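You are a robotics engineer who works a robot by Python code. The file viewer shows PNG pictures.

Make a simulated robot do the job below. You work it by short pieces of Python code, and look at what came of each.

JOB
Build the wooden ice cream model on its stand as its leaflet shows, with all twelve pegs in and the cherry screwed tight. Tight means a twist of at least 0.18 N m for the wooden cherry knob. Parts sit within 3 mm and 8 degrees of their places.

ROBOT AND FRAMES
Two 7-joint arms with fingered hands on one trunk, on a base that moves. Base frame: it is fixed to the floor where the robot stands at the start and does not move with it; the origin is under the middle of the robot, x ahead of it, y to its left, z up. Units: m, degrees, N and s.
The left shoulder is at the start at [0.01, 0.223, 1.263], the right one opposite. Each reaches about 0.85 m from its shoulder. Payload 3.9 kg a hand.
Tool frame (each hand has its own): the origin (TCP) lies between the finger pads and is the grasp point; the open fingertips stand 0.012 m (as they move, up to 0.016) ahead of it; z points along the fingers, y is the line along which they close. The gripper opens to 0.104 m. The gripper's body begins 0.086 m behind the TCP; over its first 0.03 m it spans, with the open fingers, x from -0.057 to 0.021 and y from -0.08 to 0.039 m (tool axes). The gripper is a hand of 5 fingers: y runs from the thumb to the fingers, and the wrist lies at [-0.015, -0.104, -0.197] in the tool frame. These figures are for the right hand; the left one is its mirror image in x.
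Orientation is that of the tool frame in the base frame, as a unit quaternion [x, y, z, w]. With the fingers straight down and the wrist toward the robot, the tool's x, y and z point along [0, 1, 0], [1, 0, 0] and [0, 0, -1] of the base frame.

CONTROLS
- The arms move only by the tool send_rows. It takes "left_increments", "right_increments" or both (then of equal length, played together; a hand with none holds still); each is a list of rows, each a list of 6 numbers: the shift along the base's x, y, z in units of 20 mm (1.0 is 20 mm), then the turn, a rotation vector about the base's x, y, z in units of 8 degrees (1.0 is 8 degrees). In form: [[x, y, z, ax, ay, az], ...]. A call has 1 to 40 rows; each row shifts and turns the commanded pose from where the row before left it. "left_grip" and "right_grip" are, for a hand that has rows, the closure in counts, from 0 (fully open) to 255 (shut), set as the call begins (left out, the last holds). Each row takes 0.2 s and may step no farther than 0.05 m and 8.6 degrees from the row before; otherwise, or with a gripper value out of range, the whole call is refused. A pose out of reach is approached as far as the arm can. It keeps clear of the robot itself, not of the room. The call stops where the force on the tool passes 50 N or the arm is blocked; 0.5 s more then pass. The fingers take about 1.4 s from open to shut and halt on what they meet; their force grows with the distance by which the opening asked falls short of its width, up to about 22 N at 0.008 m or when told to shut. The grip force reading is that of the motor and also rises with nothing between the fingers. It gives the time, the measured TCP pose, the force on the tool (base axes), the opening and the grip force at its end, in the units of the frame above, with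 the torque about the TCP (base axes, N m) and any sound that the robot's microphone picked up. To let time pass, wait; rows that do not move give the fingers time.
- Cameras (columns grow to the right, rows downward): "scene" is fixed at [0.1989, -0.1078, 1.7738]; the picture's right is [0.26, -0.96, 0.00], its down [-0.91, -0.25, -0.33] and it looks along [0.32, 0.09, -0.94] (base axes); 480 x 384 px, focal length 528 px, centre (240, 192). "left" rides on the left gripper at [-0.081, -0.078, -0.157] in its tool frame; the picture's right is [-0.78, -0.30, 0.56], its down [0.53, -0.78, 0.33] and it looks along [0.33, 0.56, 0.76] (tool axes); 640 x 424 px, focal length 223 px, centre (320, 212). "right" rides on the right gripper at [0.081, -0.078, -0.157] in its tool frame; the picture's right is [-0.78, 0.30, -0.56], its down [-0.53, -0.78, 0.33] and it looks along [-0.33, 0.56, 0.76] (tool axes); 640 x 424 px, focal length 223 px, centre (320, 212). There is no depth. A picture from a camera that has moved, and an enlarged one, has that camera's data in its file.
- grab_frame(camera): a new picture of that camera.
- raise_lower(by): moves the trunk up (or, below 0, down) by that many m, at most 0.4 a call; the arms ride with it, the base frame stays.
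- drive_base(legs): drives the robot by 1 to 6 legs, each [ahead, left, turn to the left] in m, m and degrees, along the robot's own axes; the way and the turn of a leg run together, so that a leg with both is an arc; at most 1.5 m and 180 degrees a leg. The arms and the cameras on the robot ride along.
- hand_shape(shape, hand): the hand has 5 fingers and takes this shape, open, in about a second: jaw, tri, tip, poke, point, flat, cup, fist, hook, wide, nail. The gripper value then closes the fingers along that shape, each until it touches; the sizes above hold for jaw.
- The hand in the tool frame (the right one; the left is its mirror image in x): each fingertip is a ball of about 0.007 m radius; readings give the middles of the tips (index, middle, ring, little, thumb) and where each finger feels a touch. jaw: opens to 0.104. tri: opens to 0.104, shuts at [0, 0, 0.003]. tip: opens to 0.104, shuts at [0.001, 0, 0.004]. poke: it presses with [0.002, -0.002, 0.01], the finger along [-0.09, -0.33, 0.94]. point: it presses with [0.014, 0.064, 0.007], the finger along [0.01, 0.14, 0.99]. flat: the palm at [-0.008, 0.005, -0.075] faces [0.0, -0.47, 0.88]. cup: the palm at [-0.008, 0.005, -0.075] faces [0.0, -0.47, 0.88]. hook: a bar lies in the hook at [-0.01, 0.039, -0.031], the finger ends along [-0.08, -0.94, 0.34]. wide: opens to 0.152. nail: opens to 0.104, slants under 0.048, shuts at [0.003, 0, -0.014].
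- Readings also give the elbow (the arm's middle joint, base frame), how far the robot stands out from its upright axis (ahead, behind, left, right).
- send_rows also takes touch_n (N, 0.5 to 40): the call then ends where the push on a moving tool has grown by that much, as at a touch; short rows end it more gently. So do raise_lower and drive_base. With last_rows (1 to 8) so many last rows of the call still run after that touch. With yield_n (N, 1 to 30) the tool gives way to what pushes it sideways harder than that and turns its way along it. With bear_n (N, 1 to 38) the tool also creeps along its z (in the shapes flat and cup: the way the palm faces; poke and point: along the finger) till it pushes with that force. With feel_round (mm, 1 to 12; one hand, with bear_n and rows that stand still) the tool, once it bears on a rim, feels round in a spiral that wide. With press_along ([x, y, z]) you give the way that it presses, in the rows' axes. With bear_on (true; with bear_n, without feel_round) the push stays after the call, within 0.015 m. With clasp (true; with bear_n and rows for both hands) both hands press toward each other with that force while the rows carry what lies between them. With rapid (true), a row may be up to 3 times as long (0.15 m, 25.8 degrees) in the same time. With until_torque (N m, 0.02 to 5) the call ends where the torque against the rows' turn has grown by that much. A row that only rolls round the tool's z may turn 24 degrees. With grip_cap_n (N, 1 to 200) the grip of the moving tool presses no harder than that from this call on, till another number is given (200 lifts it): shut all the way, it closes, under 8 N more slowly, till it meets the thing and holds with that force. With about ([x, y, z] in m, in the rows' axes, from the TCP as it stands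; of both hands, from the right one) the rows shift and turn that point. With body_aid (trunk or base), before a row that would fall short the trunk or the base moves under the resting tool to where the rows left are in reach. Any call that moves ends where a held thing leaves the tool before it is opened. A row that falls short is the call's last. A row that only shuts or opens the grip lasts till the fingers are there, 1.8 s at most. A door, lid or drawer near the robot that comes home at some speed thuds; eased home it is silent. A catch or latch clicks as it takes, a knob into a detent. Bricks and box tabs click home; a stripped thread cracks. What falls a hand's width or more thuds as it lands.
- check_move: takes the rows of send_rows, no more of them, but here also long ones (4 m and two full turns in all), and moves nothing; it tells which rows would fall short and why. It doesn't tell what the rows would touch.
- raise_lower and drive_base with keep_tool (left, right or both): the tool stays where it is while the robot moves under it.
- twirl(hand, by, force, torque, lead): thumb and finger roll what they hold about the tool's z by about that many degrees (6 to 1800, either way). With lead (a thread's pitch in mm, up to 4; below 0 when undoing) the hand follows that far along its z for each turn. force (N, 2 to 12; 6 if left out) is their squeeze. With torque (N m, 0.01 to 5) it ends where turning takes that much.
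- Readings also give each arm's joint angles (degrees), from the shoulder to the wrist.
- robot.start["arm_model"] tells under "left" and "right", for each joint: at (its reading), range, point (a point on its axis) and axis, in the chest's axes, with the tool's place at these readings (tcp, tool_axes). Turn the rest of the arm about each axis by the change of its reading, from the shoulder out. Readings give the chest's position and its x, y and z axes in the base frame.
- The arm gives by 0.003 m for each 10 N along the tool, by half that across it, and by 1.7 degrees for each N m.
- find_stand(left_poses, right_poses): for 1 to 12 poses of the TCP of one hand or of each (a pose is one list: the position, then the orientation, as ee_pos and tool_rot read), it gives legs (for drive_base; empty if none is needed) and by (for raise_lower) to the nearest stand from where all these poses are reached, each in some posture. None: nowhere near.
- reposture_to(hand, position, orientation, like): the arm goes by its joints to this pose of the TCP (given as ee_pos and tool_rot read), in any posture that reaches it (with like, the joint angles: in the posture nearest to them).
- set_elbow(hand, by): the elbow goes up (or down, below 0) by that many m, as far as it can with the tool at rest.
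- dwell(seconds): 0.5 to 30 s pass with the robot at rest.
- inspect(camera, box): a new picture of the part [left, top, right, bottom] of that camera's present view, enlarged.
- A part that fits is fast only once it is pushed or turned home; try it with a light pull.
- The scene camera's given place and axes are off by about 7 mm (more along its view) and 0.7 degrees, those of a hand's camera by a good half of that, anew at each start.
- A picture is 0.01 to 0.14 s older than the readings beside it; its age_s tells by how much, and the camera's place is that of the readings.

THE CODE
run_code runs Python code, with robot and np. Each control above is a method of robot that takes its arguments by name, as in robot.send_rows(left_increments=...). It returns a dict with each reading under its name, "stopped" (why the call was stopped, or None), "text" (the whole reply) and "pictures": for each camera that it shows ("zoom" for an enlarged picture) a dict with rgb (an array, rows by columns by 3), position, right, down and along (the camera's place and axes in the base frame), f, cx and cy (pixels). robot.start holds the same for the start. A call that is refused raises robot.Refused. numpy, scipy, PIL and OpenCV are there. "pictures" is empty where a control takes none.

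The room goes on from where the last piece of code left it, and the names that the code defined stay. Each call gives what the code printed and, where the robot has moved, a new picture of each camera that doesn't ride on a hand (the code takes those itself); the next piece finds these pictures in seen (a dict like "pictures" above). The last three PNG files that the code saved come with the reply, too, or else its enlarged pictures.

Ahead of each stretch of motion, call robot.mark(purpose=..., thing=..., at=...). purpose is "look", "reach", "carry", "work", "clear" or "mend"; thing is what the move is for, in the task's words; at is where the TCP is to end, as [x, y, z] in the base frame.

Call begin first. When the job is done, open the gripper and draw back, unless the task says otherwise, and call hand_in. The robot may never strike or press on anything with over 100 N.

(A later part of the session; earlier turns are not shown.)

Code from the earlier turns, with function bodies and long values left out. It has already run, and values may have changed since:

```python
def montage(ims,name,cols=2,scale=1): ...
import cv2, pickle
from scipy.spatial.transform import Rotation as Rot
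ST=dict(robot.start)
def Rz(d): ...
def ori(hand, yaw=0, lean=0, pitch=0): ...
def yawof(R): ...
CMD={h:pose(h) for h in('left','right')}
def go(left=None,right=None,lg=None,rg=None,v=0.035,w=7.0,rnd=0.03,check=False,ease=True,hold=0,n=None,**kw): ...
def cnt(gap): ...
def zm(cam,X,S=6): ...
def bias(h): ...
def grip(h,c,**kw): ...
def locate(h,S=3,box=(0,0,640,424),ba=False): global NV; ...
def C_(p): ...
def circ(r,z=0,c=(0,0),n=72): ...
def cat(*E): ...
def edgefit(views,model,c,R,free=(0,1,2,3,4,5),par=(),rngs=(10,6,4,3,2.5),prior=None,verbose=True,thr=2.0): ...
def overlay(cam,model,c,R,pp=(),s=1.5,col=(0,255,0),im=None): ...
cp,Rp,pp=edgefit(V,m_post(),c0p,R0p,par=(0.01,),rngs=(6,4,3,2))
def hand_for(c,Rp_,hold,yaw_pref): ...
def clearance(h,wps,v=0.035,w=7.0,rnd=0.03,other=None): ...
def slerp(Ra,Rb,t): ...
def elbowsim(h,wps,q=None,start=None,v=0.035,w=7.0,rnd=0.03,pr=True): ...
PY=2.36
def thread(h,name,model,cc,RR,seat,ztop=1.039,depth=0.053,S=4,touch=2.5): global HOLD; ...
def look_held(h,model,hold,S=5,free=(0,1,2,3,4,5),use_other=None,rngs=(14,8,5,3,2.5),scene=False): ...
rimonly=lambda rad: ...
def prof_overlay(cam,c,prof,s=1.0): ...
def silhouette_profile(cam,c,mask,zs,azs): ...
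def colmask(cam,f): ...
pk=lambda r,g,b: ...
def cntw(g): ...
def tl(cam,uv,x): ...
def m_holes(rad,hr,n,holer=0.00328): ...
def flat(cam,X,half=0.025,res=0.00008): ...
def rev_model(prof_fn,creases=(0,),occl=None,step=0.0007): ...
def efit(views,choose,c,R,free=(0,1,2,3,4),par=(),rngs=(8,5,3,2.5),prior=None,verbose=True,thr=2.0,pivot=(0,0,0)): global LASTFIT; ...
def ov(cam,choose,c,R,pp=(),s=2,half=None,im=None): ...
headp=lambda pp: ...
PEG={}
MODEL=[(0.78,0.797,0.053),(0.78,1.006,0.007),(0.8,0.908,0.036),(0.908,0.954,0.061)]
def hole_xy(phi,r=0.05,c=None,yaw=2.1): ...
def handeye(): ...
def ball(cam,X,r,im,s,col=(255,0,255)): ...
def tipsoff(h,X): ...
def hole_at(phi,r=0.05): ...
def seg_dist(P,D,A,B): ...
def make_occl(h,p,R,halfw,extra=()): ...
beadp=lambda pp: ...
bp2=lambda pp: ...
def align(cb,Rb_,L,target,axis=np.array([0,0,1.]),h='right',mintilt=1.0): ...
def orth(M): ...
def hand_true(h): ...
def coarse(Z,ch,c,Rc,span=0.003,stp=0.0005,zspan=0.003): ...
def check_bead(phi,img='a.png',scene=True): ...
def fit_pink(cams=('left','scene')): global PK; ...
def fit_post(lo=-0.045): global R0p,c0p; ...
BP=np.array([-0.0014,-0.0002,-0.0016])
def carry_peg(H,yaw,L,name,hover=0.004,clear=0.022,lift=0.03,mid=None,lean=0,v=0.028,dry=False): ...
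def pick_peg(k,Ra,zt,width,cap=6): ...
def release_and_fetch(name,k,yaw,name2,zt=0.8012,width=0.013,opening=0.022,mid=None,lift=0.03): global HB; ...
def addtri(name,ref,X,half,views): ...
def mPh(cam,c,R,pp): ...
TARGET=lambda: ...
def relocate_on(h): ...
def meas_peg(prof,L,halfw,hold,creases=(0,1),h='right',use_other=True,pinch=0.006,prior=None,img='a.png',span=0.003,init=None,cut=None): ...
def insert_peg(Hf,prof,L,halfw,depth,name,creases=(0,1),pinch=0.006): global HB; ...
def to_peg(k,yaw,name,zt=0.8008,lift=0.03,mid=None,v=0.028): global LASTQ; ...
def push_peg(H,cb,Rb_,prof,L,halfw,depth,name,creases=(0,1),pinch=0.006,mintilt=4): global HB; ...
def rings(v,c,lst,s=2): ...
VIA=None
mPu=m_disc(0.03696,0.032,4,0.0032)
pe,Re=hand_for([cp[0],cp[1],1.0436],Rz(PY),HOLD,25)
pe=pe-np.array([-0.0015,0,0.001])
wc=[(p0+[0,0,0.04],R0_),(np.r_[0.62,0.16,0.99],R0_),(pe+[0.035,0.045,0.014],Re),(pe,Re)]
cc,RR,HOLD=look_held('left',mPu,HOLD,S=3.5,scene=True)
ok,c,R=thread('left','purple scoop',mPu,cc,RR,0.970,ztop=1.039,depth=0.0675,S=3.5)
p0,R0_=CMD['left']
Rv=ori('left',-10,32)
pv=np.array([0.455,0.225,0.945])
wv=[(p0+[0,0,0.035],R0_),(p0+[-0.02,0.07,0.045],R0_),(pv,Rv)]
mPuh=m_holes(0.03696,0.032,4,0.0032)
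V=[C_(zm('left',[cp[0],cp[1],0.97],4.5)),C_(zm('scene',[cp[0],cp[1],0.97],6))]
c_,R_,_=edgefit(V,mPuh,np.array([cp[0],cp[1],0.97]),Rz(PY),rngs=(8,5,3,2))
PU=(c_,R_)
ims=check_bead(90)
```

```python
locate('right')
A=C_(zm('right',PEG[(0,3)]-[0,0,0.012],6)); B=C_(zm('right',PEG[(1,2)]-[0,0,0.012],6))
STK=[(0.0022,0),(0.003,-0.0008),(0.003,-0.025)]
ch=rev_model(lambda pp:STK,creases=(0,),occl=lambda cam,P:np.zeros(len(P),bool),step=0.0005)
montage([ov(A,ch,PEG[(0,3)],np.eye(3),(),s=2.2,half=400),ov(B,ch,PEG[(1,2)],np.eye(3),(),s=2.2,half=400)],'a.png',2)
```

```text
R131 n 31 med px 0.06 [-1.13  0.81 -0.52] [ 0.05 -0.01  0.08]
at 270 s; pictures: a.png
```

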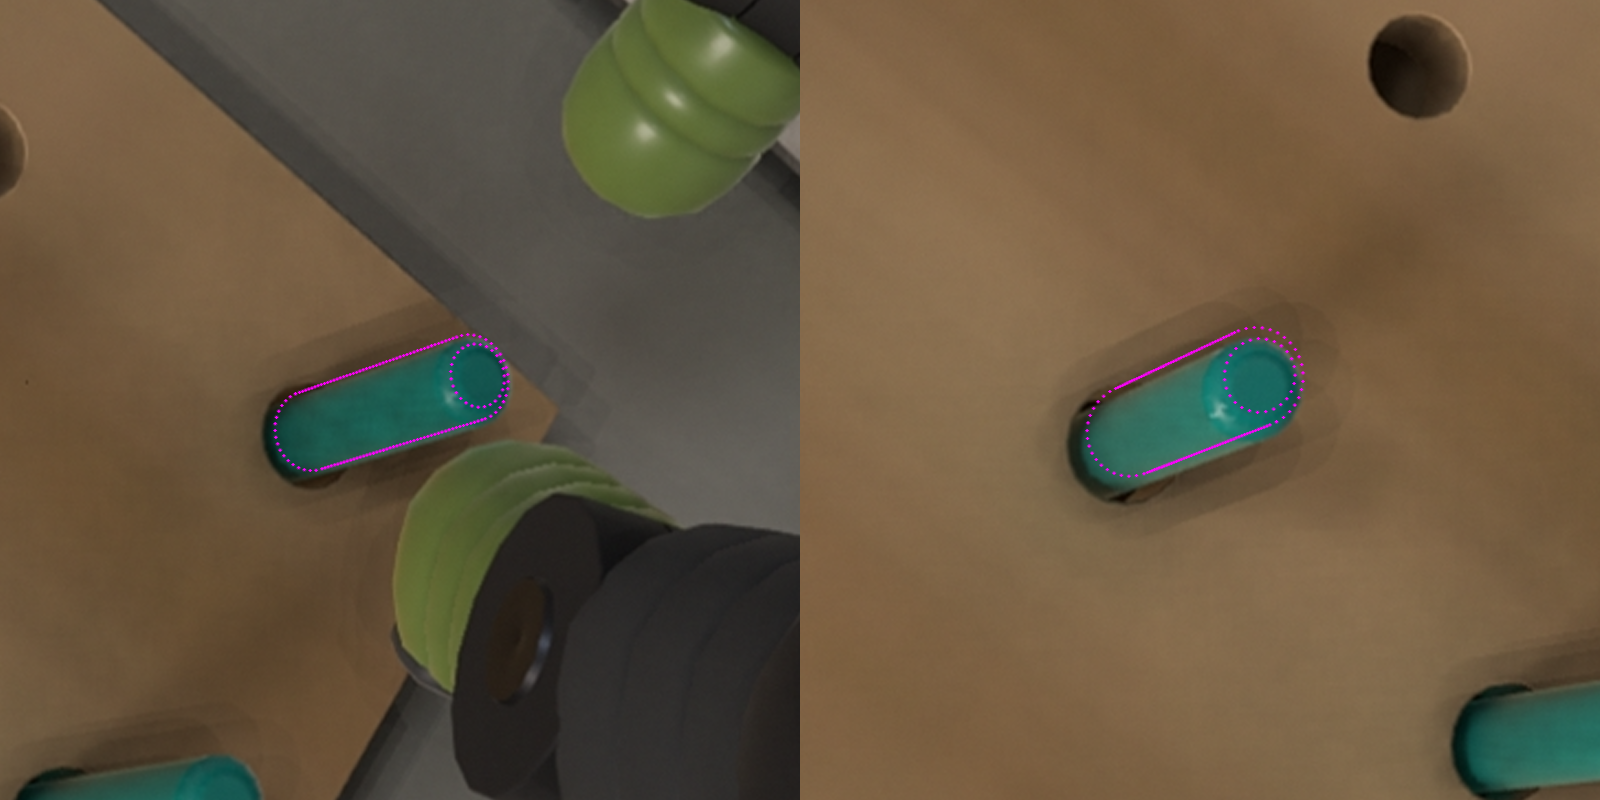

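```python
TARGET=lambda:(PU,mPuh,2.5)
def hole_pu(phi): return PU[0]+PU[1]@np.array([0.032*np.cos(np.radians(phi)),0.032*np.sin(np.radians(phi)),0])
def see_stick(k,halfw=0.009):
    p,R=hand_true('right'); oc=make_occl('right',p,R,halfw)
    ch=rev_model(lambda pp:STK[:2]+[(0.003,-0.023)],creases=(0,),occl=lambda cam,P:oc(cam,P)|(P[:,2]<0.796),step=0.0005)
    Z=[C_(zm('right',PEG[k]-[0,0,0.012],6))]
    c,Rs,_=efit(Z,ch,PEG[k],np.eye(3),free=(0,1,3,4),rngs=(8,5,3,2),prior=lambda c,R,pp:list(R[:2,2]/0.01))
    print('stick off',((c-PEG[k])*1e3).round(2))
    return c,Rs,ov(Z[0],ch,c,Rs,(),s=2.2,half=330)
def pick_stick(k,Ra,below=0.008,opening=0.014):
    c,Rs,im=see_stick(k); X=c-Rs[:,2]*below
    b=bias('right'); tg=X-Ra@np.array([0,-0.0004,0.0035])-b-[0,0,0.0003]
    go(right=[(tg+[0,0,0.016],Ra),(tg,Ra)],v=0.007,rnd=0.003,hold=1,rg=cnt(opening))
    locate('right'); d=tipsoff('right',X)
    if abs(d@Ra[:,0])>0.0007 or abs(d[2])>0.002 or abs(d@Ra[:,1])>0.002:
        go(right=[(CMD['right'][0]-d*0.8,Ra)],n=1,ease=False,hold=1); locate('right'); d=tipsoff('right',X)
    print(ST['right_fingertips'])
    grip('right',cnt(0.0),grip_cap_n=5)
    p,R=hand_true('right'); t=R.T@(c-p); t[1]=-0.0010
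    im2=zm('right',X,6)['rgb']
    montage([im,cv2.resize(im2,None,fx=1.55,fy=1.55)],'a.png',2)
    return (t,R.T@Rs)
Ra=ori('right',10)
robot.mark(purpose='reach',thing='teal stick peg',at=(PEG[(0,3)]-[0,0,0.0045]).tolist())
HB=pick_stick((0,3),Ra); print(HB[0]*1e3)
```

```text
inl [(103, 117)] c [ 0.5693 -0.1999  0.8177] n [ 0.046 -0.039  0.998] par [] sd [0.03 0.03 0.59 0.72]
stick off [-0.32 -0.25  0.  ]
t 272.0 stopped: None
   right joints allow a turn about the tool's z of: [110.0, -30.0] | stops so far: 1
right [ 0.5699 -0.2007  0.813 ] yaw 10.14 z [-0.006  0.005 -1.   ] F [0.3, 0.1, 0.4] T [0.01, 0.0, -0.01] gap 0.014 grip 0.0 elbow [0.1738, -0.1815, 1.0554]
   off [ 0.3 -1.1 -1.8] [0.29 0.35 0.14]
R132 n 26 med px 0.06 [-1.45  0.04  0.32] [0.05 0.   0.03]
tips mid - target: across -0.36 along -0.10 z -0.71 bias [-0.7 -0.4 -2.3]
[[0.0015, 0.0138, 0.0037], [-0.0089, -0.0033, -0.0466], [-0.0251, -0.0066, -0.0552], [-0.0364, -0.0085, -0.0623], [0.0004, -0.0153, 0.0031]]
t 273.4 stopped: None
   left_mean force: [-0.06, -0.05, 0.05] | right_mean force: [0.06, 0.03, 0.24] | right_touch: [[0.0009, 0.0038, 0.0038], -, -, -, [-0.0004, -0.0023, 0.0028]] | right joints allow a turn about the tool's z of: [110.0, -30.0] | stops so far: 1
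right [ 0.5702 -0.2006  0.8132] yaw 10.14 z [-0.006  0.005 -1.   ] F [-0.3, 0.0, -0.4] T [0.01, 0.02, 0.03] gap 0.0047 grip 5.5 elbow [0.1738, -0.1815, 1.0554]
[[0.0015, 0.0089, 0.0046], [-0.0088, -0.0033, -0.0518], [-0.0254, -0.0064, -0.0599], [-0.0362, -0.0076, -0.065], [0.0002, -0.008, 0.0025]]
[ 0.02056569 -1.         -5.19361536]
at 273 s; pictures: scene, a.png
```

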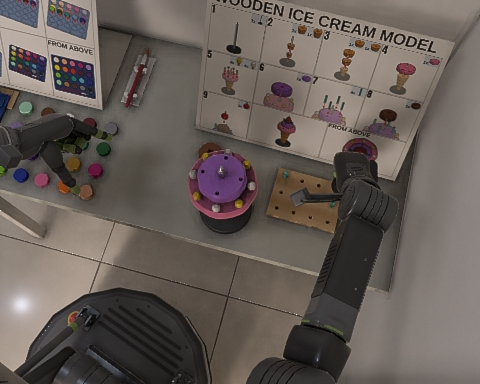

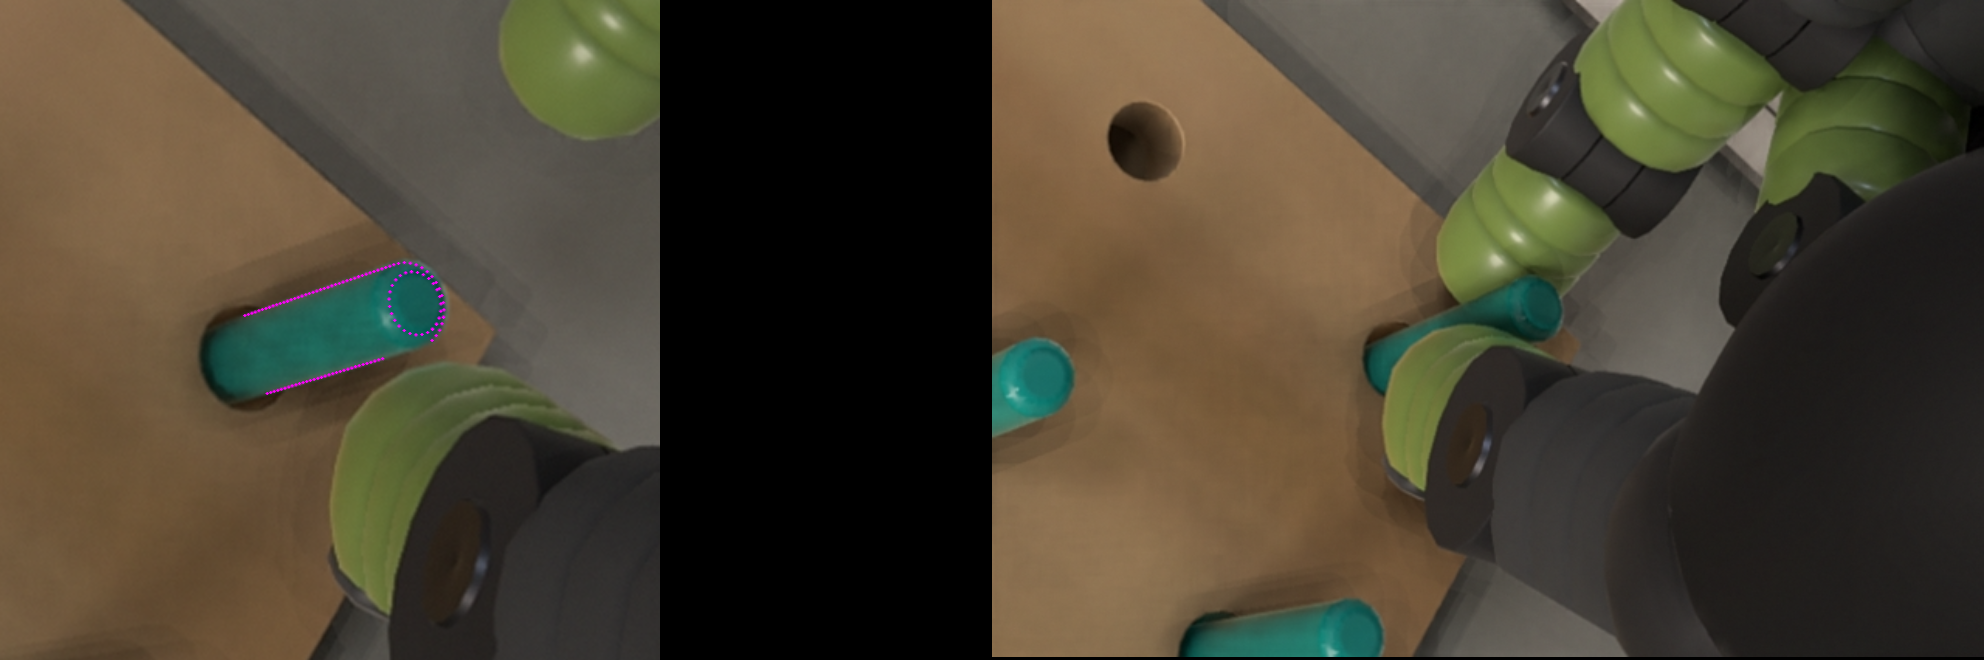

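```python
SL=0.036
def carry_stick(phi,yaw,name,mid=None,hover=0.004,dry=False,out=None):
    H=hole_pu(phi); Rb=ori('right',yaw); ph=H+[0,0,SL+hover]-Rb@np.array([HB[0][0],HB[0][1],HB[0][2]])-BP; p0,Ra=CMD['right']
    w=[(p0+[0,0,0.045],Ra)]+(out or [])+(mid or [(np.r_[ph[0]*0.6+p0[0]*0.4,-0.105,ph[2]+0.008],slerp(Ra,Rb,0.7))])+[(ph+[0,0,0.018],Rb),(ph,Rb)]
    m=clearance('right',w+[(ph-[0,0,0.014],Rb)],rnd=0.012); elbowsim('right',w,rnd=0.012)
    if dry: return w
    assert m>0.003
    robot.mark(purpose='carry',thing=name,at=(ph-[0,0,hover+0.009]).tolist())
    return go(right=w,rnd=0.012,v=0.028,hold=1)
r=carry_stick(270,20,'teal stick peg',hover=0.005)
locate('right'); locate('left'); p,R=hand_true('right'); c=p+R@HB[0]
Z=[C_(zm('right',c-[0,0,0.02],6)),C_(zm('left',c-[0,0,0.02],6))]
STKf=lambda pp:[(0.0021,0),(0.003,-0.0010),(0.003,-pp[0]+0.001),(0.0021,-pp[0])]
oc=make_occl('right',p,R,0.002)
ch=rev_model(STKf,creases=(0,),occl=oc,step=0.0005)
montage([ov(v,ch,c,R@HB[1],(0.034,),s=2.2,half=450) for v in Z],'a.png',2)
```

```text
right {'model': (0.029, 11, 21), 'wall': (0.045, 2, 2), 'table': (0.047, 12, 0), 'leaf': (0.028, 11, 0), 'other': (0.17, 0, 21)}
elbow y [-0.183 -0.191 -0.201 -0.208 -0.215 -0.22  -0.223 -0.225 -0.222 -0.218
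 -0.214 -0.213] 
end q [ 43.  34. -39. 110.  50. -81.  11.] elbow [ 0.15  -0.213  1.074] max err 0.0001
t 276.6 stopped: None
   right_touch: [[0.0011, 0.0044, 0.0043], -, -, -, [0.0004, -0.0019, 0.0024]] | right joints allow a turn about the tool's z of: [60.0, -180.0] | stops so far: 1
right [ 0.4829 -0.0319  1.0051] yaw 19.79 z [-0.008 -0.001 -1.   ] F [-0.3, -0.1, -0.4] T [-0.01, 0.03, -0.01] gap 0.0046 grip 4.8 elbow [0.1475, -0.2148, 1.0742]
   off [ 0.3 -1.  -2.1] [-0.08  0.48 -0.21]
R133 n 30 med px 0.05 [-0.56  0.46  0.81] [ 0.02 -0.02 -0.04]
L134 n 58 med px 0.04 [0.88 0.4  0.08] [-0.06 -0.07  0.01]
at 277 s; pictures: scene, a.png
```

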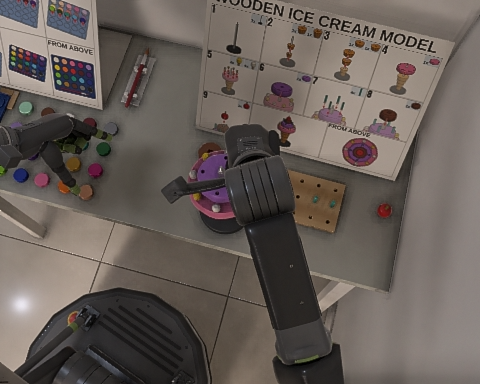

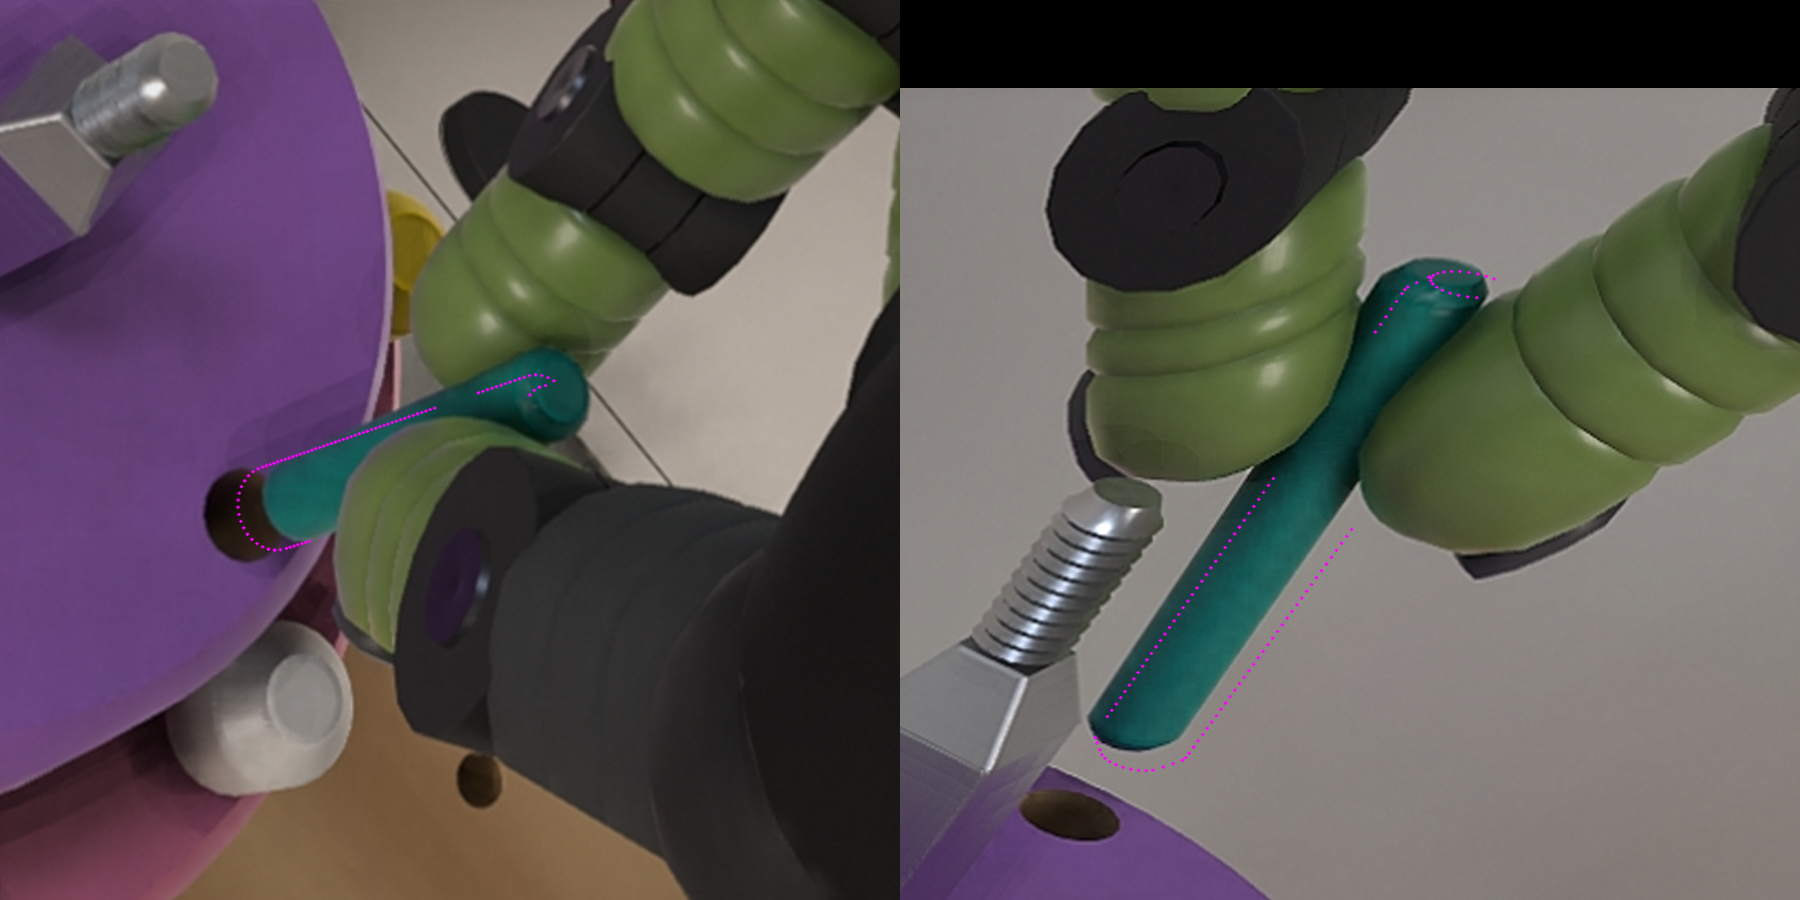

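```python
Rc=R@HB[1]; c0=c+R[:,1]*0.0017
ch0=rev_model(lambda pp:STKf((0.0335,)),creases=(0,),occl=oc,step=0.0005)
c0=coarse(Z,ch0,c0,Rc,0.002,0.0005,0.002)
cb,Rb_,pp=efit(Z,ch,c0,Rc,par=(0.0335,),rngs=(10,6,4,3,2),pivot=(0,0,-0.008))
montage([ov(v,ch,cb,Rb_,pp,s=2.2,half=450) for v in Z],'a.png',2)
H=hole_pu(270); print((cb+Rb_@[0,0,-pp[0]]-H)*1e3,np.degrees(np.arccos(Rb_[2,2])),R.T@(cb-p)*1e3)
```

```text
inl [(69, 80), (103, 110)] c [ 0.4823 -0.0306  1.0102] n [0.052 0.033 0.998] par [34.01] sd [0.02 0.03 0.03 0.09 0.07]
[ 0.27847034 -0.34539715  6.47236749] 3.5365821505804926 [ 0.46765021  0.68694042 -5.75126671]
at 277 s; pictures: a.png
```

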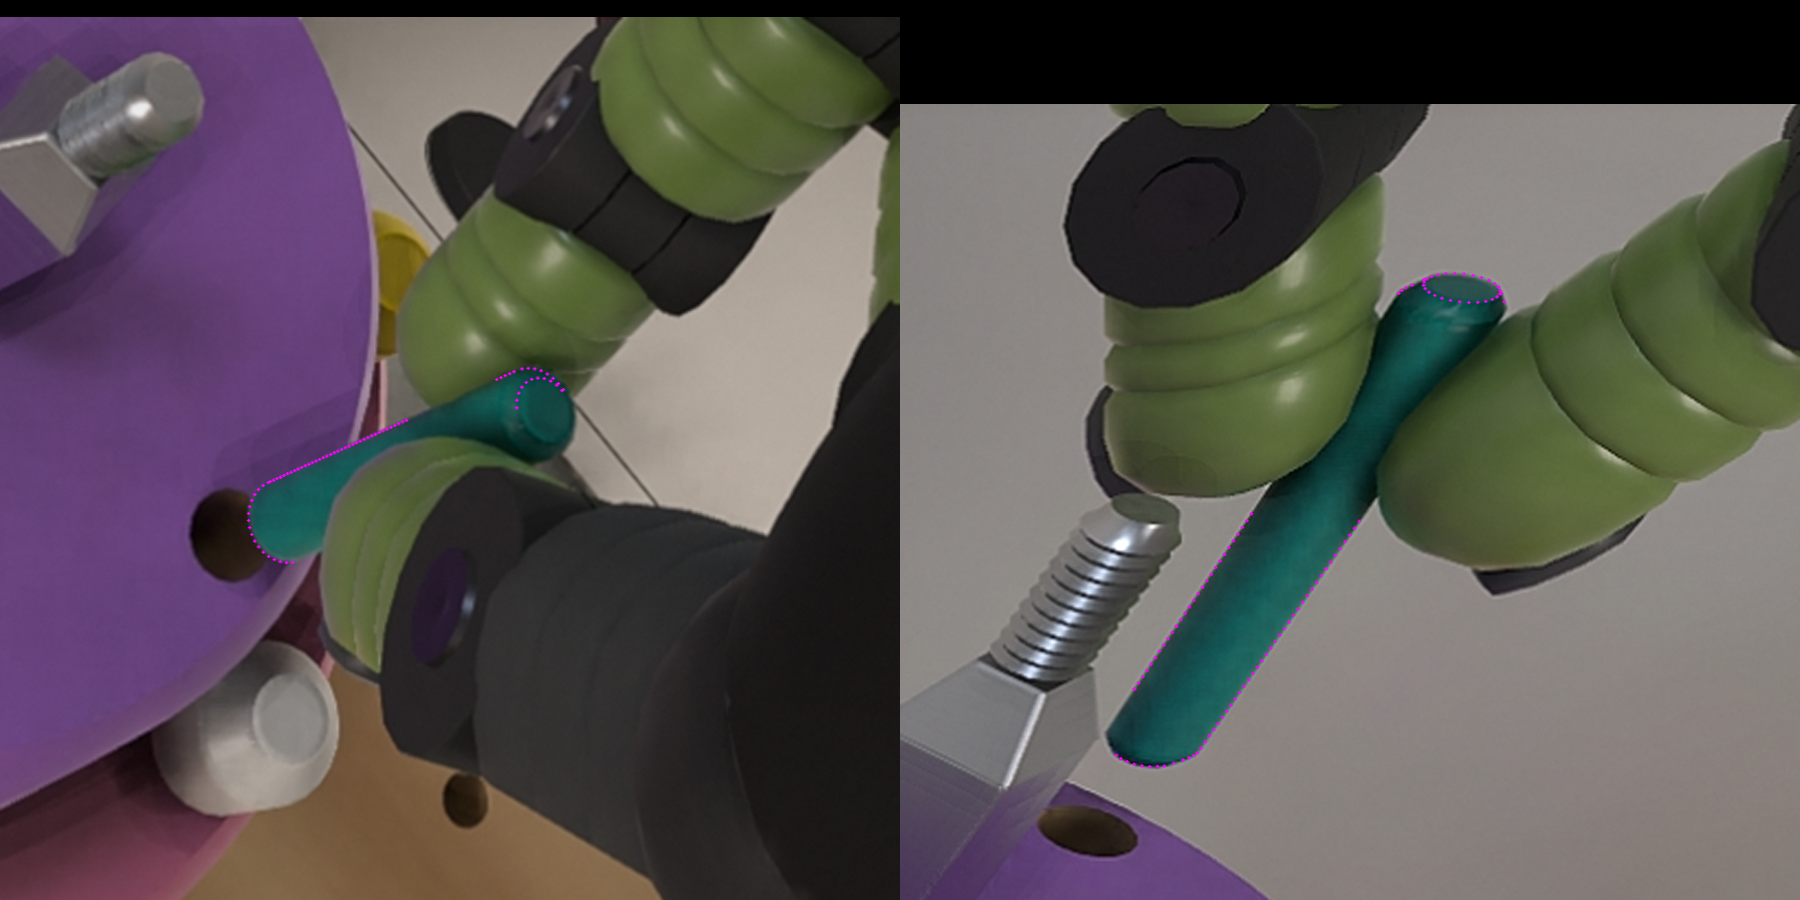

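```python
SL=0.034; STK2=STKf((SL,)); HB=(R.T@(cb-p),R.T@Rb_)
ok=insert_peg(lambda:hole_pu(270),STK2,SL,0.002,0.0088,'teal stick peg',creases=(0,),pinch=0.008)
print(ok)
```

```text
R135 n 30 med px 0.06 [-0.63  0.46  0.84] [ 0.03 -0.01 -0.04]
L136 n 58 med px 0.04 [0.87 0.39 0.08] [-0.06 -0.07  0.01]
inl [(71, 80), (102, 110)] c [ 0.4823 -0.0306  1.0102] n [0.052 0.032 0.998] par [] sd [0.02 0.02 0.02 0.07 0.06]
in hand [ 0.46  0.69 -5.81] moved [-0.    0.   -0.06] bias [-0.8 -0.4 -2.8]
tip - hole [ 0.27 -0.31  6.49] tilt 3.5
t 278.1 stopped: None
   right_touch: [[0.0016, 0.0044, 0.0039], -, -, -, [0.0011, -0.002, 0.0035]] | right joints allow a turn about the tool's z of: [70.0, -190.0] | stops so far: 1
right [ 0.4799 -0.0334  1.0004] yaw 20.01 z [ 0.045  0.039 -0.998] F [0.7, -0.8, 0.0] T [0.03, 0.02, 0.0] gap 0.0046 grip 5.2 elbow [0.1342, -0.218, 1.0683]
   off [-0.8 -1.8 -2.9] [0.4  0.44 0.06]
R137 n 29 med px 0.05 [-0.6   0.34  1.2 ] [-0.07 -0.05  0.04]
L138 n 58 med px 0.04 [0.92 0.35 0.04] [-0.07 -0.07  0.01]
inl [(69, 76), (99, 109)] c [ 0.4797 -0.0319  1.0056] n [ 0.003 -0.009  1.   ] par [] sd [0.02 0.03 0.03 0.09 0.07]
in hand [ 0.34  0.77 -5.6 ] moved [-0.12  0.08  0.21] bias [-1.4 -0.8 -3.3]
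tip - hole [-0.64 -0.24  1.83] tilt 0.5
t 279.7 stopped: None
   right_touch: [[0.0008, 0.0041, 0.0039], -, -, -, [0.0011, -0.002, 0.0034]] | right joints allow a turn about the tool's z of: [70.0, -190.0] | stops so far: 1
right [ 0.4802 -0.0331  0.992 ] yaw 20.17 z [ 0.043  0.041 -0.998] F [-0.5, 0.7, -0.1] T [0.0, 0.01, -0.01] gap 0.0046 grip 4.4 elbow [0.1299, -0.2196, 1.0632]
   off [-1.2 -1.8 -0.6] [0.46 0.53 0.22]
R139 n 30 med px 0.05 [-0.98 -0.22  0.59] [0.   0.1  0.05]
L140 n 58 med px 0.04 [0.89 0.27 0.04] [-0.07 -0.06  0.  ]
inl [(34, 44), (46, 55)] c [ 0.4806 -0.0323  0.9956] n [ 0.004 -0.013  1.   ] par [] sd [0.02 0.03 0.04 0.18 0.13]
in hand [ 0.37  0.78 -5.65] moved [ 0.03  0.01 -0.05] bias [-1.1 -1.4 -2.8]
tip - hole [ 0.19 -0.5  -8.21] tilt 0.8
True
at 280 s; pictures: scene, a.png, b.png
```

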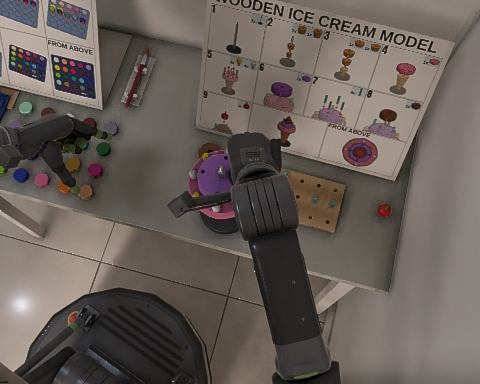

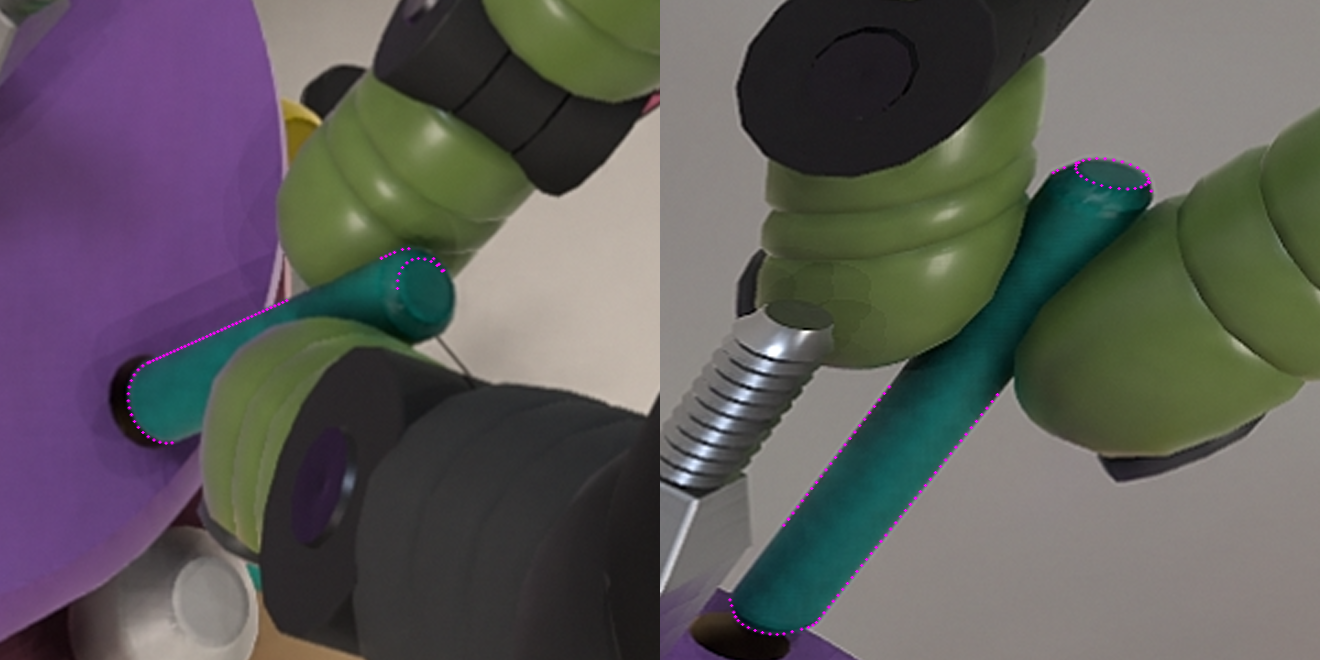

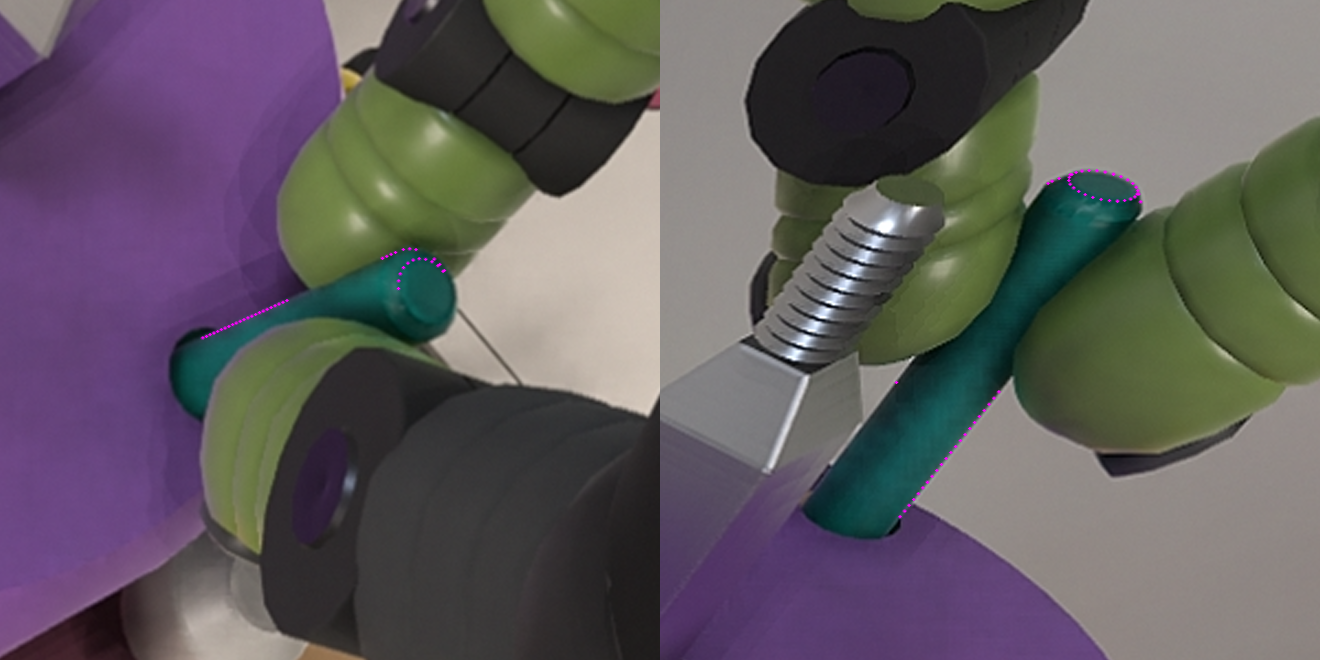

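```python
p1,Rr=CMD['right']
r=go(right=[(p1+[0.0003,0.0005,-0.005],Rr)],v=0.001,ease=False,touch_n=1.8,hold=1)
H=hole_pu(270)
cb,Rb_,HB=meas_peg(STK2,SL,0.002,HB,creases=(0,),pinch=0.008,cut=H[2]+0.0004,img='b.png',span=0.002)
print((cb+Rb_@[0,0,-SL]-H)*1e3,np.degrees(np.arccos(Rb_[2,2])))
```

```text
t 281.5 stopped: stopped in row 6 (right hand): the force on the tool changed by as much as was asked; the commanded pose now lies on the row's line, as far along as the tool got
   right_touch: [[0.0004, 0.0041, 0.0033], -, -, -, [0.0016, -0.0025, 0.0029]] | right joints allow a turn about the tool's z of: [70.0, -190.0] | stops so far: 1 | stopped in row 6 (right hand): the force on the tool changed by as much as was asked; the commanded pose now lies on the row's line, as far along as the tool got
right [ 0.4811 -0.0324  0.9868] yaw 20.01 z [ 0.044  0.038 -0.998] F [0.6, -0.3, 2.1] T [0.02, 0.0, 0.03] gap 0.0046 grip 4.9 elbow [0.1319, -0.217, 1.0645]
   off [-0.6 -1.6 -0.8] [0.31 0.5  0.06]
R141 n 29 med px 0.04 [-2.25  1.53  0.28] [-0.05 -0.07  0.12]
L142 n 58 med px 0.04 [0.87 0.35 0.05] [-0.07 -0.07  0.01]
inl [(34, 45), (41, 52)] c [ 0.4812 -0.0308  0.9936] n [0.016 0.049 0.999] par [] sd [0.02 0.02 0.04 0.14 0.12]
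in hand [ 0.91  1.15 -6.1 ] moved [ 0.54  0.37 -0.45] bias [-0.4  0.6  0.7]
[  0.38079507  -1.0870644  -10.07967303] 2.9532774512577316
at 281 s; pictures: scene, b.png
```

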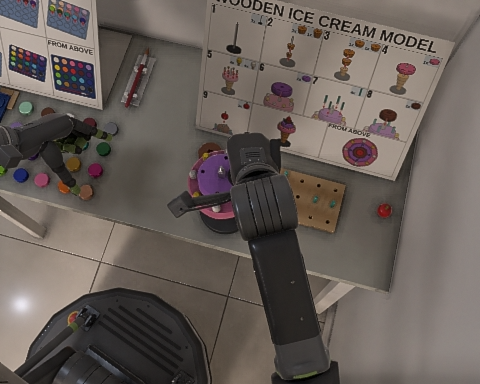

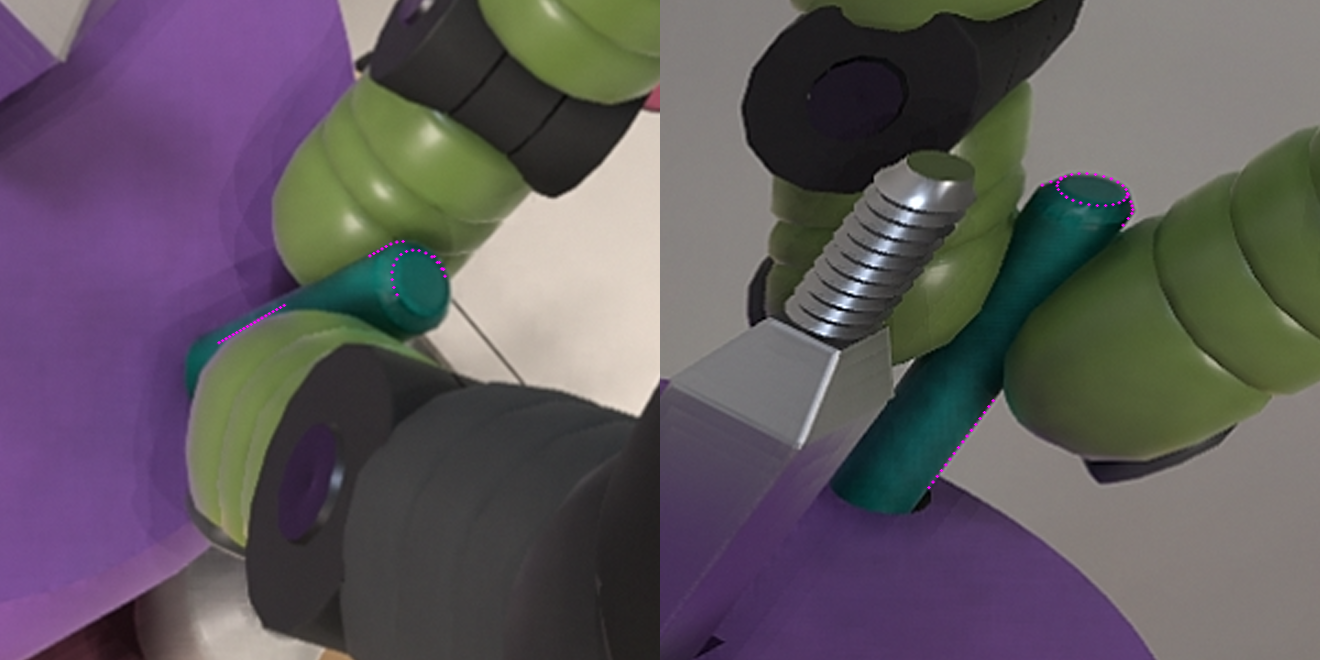

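```python
FP={270}
def mPuf(cam,c,R,pp): return cat(circ(0.03696,n=70),*[circ(0.0032,c=(0.032*np.cos(np.radians(a)),0.032*np.sin(np.radians(a))),n=16) for a in (0,90,180,270) if a not in FP])
TARGET=lambda:(PU,mPuf,2.5)
def fit_purple():
    global PU
    V=[C_(zm('left',PU[0],4.5)),C_(zm('scene',PU[0],6))]
    c_,R_,_=edgefit(V,mPuf,PU[0],PU[1],free=(0,1,5) if len(FP)<4 else (0,1),rngs=(5,3,2)); PU=(c_,R_); return V
def check_stick(phi):
    H=hole_pu(phi); Z=[C_(zm('left',H+[0,0,0.012],6)),C_(zm('scene',H+[0,0,0.012],6))]
    oc=make_occl('right',np.array([0,0,3.]),np.eye(3),0.002)
    ch=rev_model(lambda pp:STK2,creases=(0,),occl=lambda cam,P:oc(cam,P)|(P[:,2]<H[2]+0.001),step=0.0005)
    c0=coarse(Z,ch,H+[0,0,0.024],np.eye(3),0.001,0.0005,0.001)
    cb,Rb_,_=efit(Z,ch,c0,np.eye(3),rngs=(6,4,3,2),pivot=(0,0,-0.024))
    print('phi',phi,'top over hole',((cb-H)*1e3).round(2),'tilt',np.degrees(np.arccos(Rb_[2,2])).round(1))
    return [ov(v,ch,cb,Rb_,(),s=2,half=260) for v in Z]
def next_stick(k,yaw,name2,mid,via,lift=0.026):
    global VIA,HB
    p1,_=CMD['right']; VIA=via
    wps,a,Ra=to_peg(k,yaw,name2,0.8097,lift=lift,mid=mid); VIA=None
    wps[-1]=(a+[0,0,0.026],Ra)
    m=clearance('right',wps+[(a,Ra)],rnd=0.012); assert m>0.002
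    robot.mark(purpose='clear',thing='teal stick peg',at=(p1+[0,0,lift]).tolist())
    grip('right',cnt(0.014))
    robot.mark(purpose='reach',thing=name2,at=a.tolist())
    r=go(right=wps,rnd=0.012,v=0.028,hold=1)
    if r['stopped']: return False
    locate('right'); HB=pick_stick(k,Ra); HB[0][1]=0.0007
    return ST['right_grasp_force']>2
ok=next_stick((1,3),15,'second teal stick peg',None,[(np.r_[0.50,-0.10,1.005],ori('right',17)),(np.r_[0.53,-0.18,0.92],ori('right',15))])
print(ok); locate('left'); fit_purple(); montage(check_stick(270),'b.png',2)
```

```text
right {'model': (0.028, 11, 0), 'wall': (0.037, 2, 17), 'table': (0.065, 12, 19), 'leaf': (0.066, 11, 19), 'other': (0.177, 0, 0)}
elbow y [-0.217 -0.221 -0.227 -0.231 -0.232 -0.23  -0.228 -0.223 -0.216 -0.208
 -0.2   -0.198] 
end q [ 38.  32. -37.  63.  60. -51. -26.] elbow [ 0.142 -0.198  1.051] max err 0.0001
right {'model': (0.028, 11, 0), 'wall': (0.037, 2, 17), 'table': (0.043, 12, 20), 'leaf': (0.055, 11, 20), 'other': (0.177, 0, 0)}
t 282.8 stopped: None
   left_mean force: [0.0, 0.22, -0.12] | right_mean force: [0.06, -0.03, 0.5] | right joints allow a turn about the tool's z of: [70.0, -190.0] | stops so far: 1
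right [ 0.4811 -0.0325  0.9864] yaw 20.01 z [ 0.043  0.041 -0.998] F [-0.6, 0.0, -0.9] T [0.0, 0.02, -0.01] gap 0.0154 grip 0.0 elbow [0.1319, -0.217, 1.0645]
[[0.0007, 0.0133, 0.0044], [-0.0081, -0.0035, -0.0498], [-0.0254, -0.0047, -0.0592], [-0.0361, -0.0086, -0.0656], [0.0009, -0.0142, 0.0019]]
t 286.3 stopped: None
   right joints allow a turn about the tool's z of: [140.0, -50.0] | stops so far: 1
right [ 0.5377 -0.198   0.8436] yaw 14.95 z [ 0.003  0.    -1.   ] F [0.1, 0.0, 0.3] T [-0.03, 0.01, -0.02] gap 0.0155 grip 0.1 elbow [0.1336, -0.2052, 1.0565]
   off [1.  0.3 2.6] [ 0.02 -0.16 -0.05]
R143 n 38 med px 0.04 [-0.6   0.47  0.38] [0.04 0.03 0.08]
inl [(93, 114)] c [ 0.5354 -0.1991  0.8177] n [ 0.045 -0.027  0.999] par [] sd [0.04 0.04 0.63 0.98]
stick off [-0.52 -0.32  0.  ]
t 288.0 stopped: None
   right joints allow a turn about the tool's z of: [130.0, -40.0] | stops so far: 1
right [ 0.535  -0.2003  0.8142] yaw 14.95 z [ 0.003  0.    -1.   ] F [-0.2, 1.1, -0.6] T [0.01, 0.01, 0.02] gap 0.0155 grip 0.0 elbow [0.1372, -0.1997, 1.0477]
   off [-0.4 -0.8  2.1] [ 0.02 -0.16 -0.05]
R144 n 31 med px 0.06 [-0.64  0.47  0.8 ] [-0.06 -0.03  0.07]
tips mid - target: across -0.15 along -0.71 z -0.29 bias [-1.   0.3  0.8]
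[[0.0007, 0.0133, 0.0044], [-0.0083, -0.0048, -0.0472], [-0.0252, -0.0072, -0.055], [-0.0364, -0.0074, -0.0628], [0.0009, -0.0142, 0.0019]]
t 289.4 stopped: None
   left_mean force: [-0.04, 0.17, -0.02] | right_mean force: [-0.12, -0.26, 0.18] | right_touch: [[0.0002, 0.0026, 0.0048], -, -, -, [-0.0001, -0.0027, 0.0026]] | right joints allow a turn about the tool's z of: [130.0, -40.0] | stops so far: 1
right [ 0.5351 -0.2004  0.8146] yaw 14.95 z [ 0.003  0.    -1.   ] F [0.9, 0.6, 0.6] T [-0.02, 0.01, -0.01] gap 0.0 grip 4.6 elbow [0.1372, -0.1997, 1.0477]
[[0.0013, 0.008, 0.005], [-0.0072, -0.004, -0.0512], [-0.0249, -0.0069, -0.0603], [-0.036, -0.0074, -0.0661], [-0.001, -0.0092, 0.0023]]
True
L145 n 58 med px 0.04 [0.85 0.32 0.1 ] [-0.07 -0.06  0.  ]
inl 196 / 236 c [4.789e-01 6.000e-04 9.698e-01] n [ 5.0e-04 -1.4e-03  1.0e+00] yaw 2.61 par [] sd [0.02 0.02 0.09]
inl [(85, 104), (104, 133)] c [ 0.4803 -0.031   0.9938] n [0.003 0.009 1.   ] par [] sd [0.03 0.05 0.03 0.2  0.13]
phi 270 top over hole [-2.000e-02  3.700e-01  2.405e+01] tilt 0.6
at 289 s; pictures: scene, a.png, b.png
```

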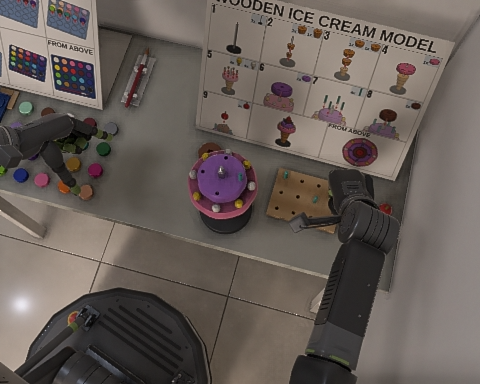

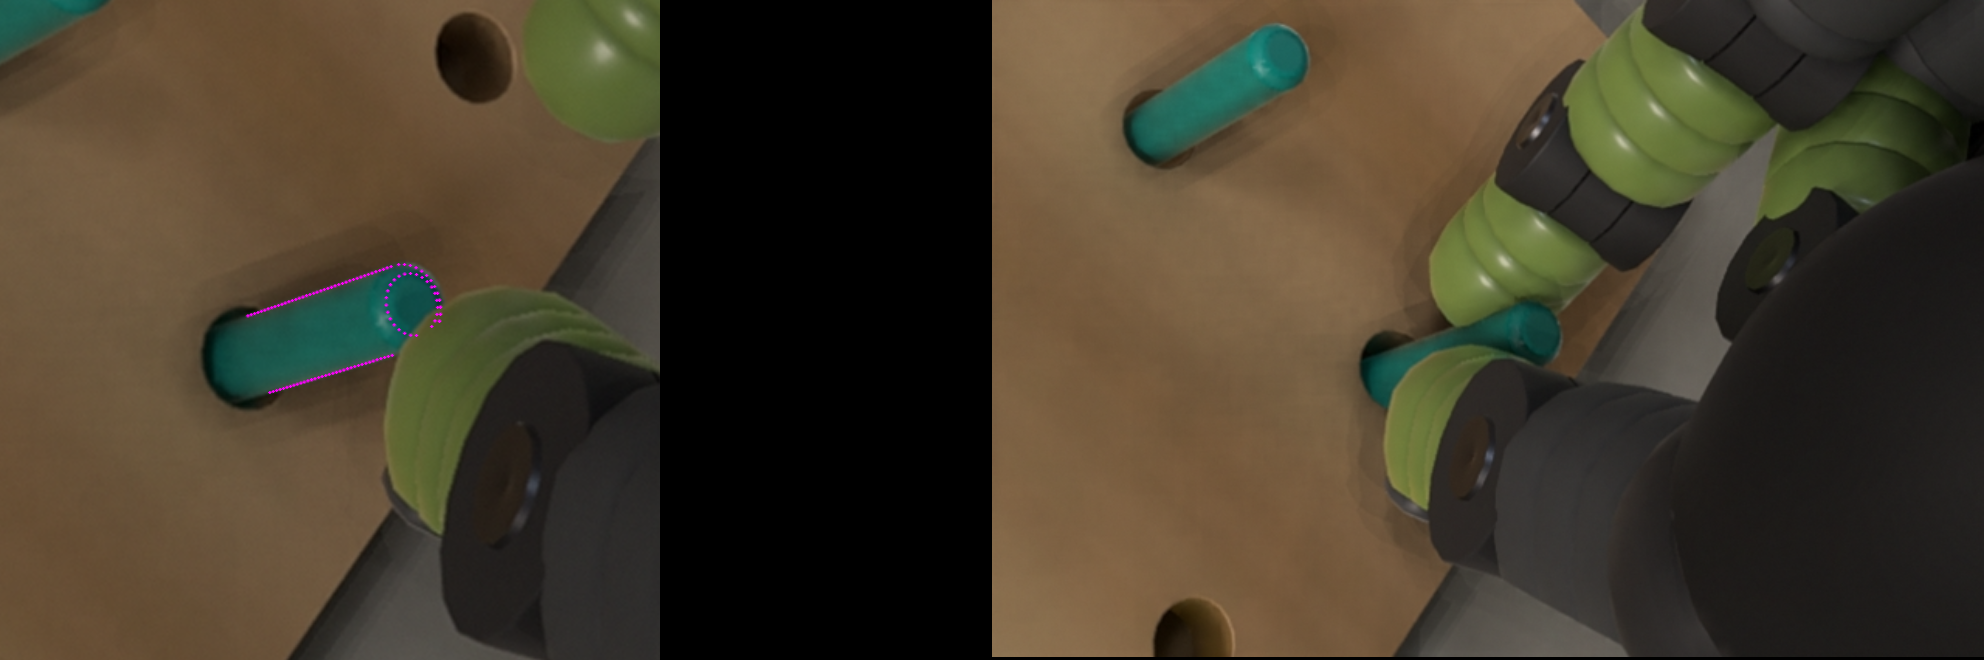

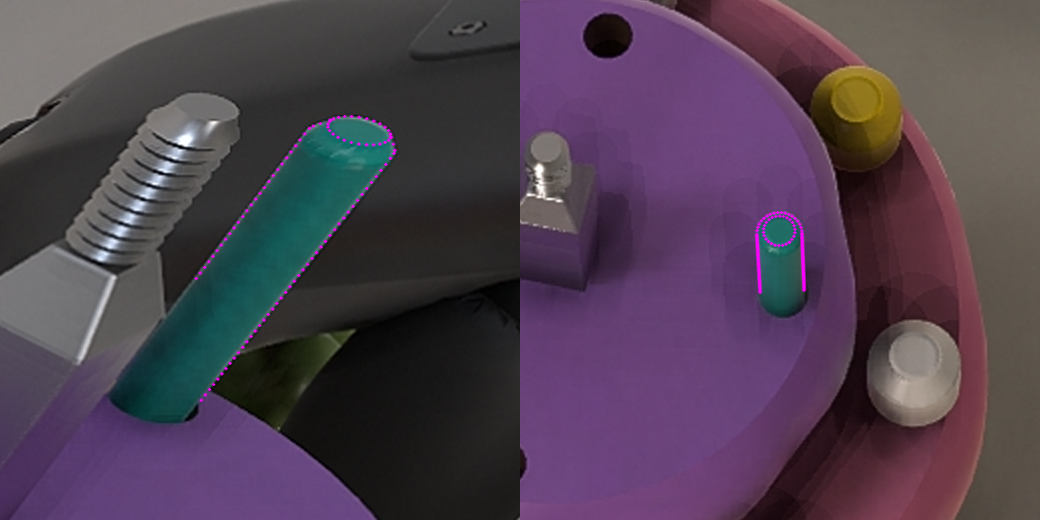

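```python
BP=np.array([-0.001,0,0.0008]); HB[0][1]=-0.0003
r=carry_stick(0,56,'second teal stick peg',hover=0.004)
ok=(not r['stopped']) and insert_peg(lambda:hole_pu(0),STK2,SL,0.002,0.0092,'second teal stick peg',creases=(0,),pinch=0.008)
print(ok)
```

```text
right {'model': (0.011, 12, 22), 'wall': (0.036, 2, 0), 'table': (0.044, 12, 0), 'leaf': (0.057, 11, 0), 'other': (0.183, 11, 22)}
elbow y [-0.2   -0.207 -0.214 -0.219 -0.223 -0.225 -0.226 -0.225 -0.218 -0.209
 -0.198 -0.193 -0.192] 
end q [ 52.  27. -43.  91.  73. -81. -30.] elbow [ 0.201 -0.192  1.092] max err 0.0001
t 292.8 stopped: None
   right_touch: [[-0.0008, 0.0042, 0.0034], -, -, -, [0.0, -0.0032, 0.0043]] | right joints allow a turn about the tool's z of: [100.0, -140.0] | stops so far: 1
right [0.5126 0.0034 1.004 ] yaw 56.03 z [ 0.005  0.003 -1.   ] F [0.1, -0.1, 0.7] T [0.01, 0.03, 0.03] gap 0.0 grip 5.4 elbow [0.2018, -0.1919, 1.0926]
   off [0.7 1.  1.8] [ 0.15 -0.29  0.03]
R146 n 17 med px 0.03 [-0.72  0.49  0.15] [-0.   -0.02  0.12]
L147 n 51 med px 0.04 [0.84 0.29 0.1 ] [-0.07 -0.05  0.01]
inl [(23, 38), (73, 105)] c [5.1350e-01 7.0000e-04 1.0081e+00] n [0.048 0.    0.999] par [] sd [0.04 0.04 0.04 0.15 0.14]
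in hand [-2.16 -1.07 -4.98] moved [-2.   -0.77 -0.2 ] bias [0.4 0.4 0.9]
tip - hole [ 1.   -1.41  4.33] tilt 2.7
doubtful fit
False
at 293 s; pictures: scene, a.png
```

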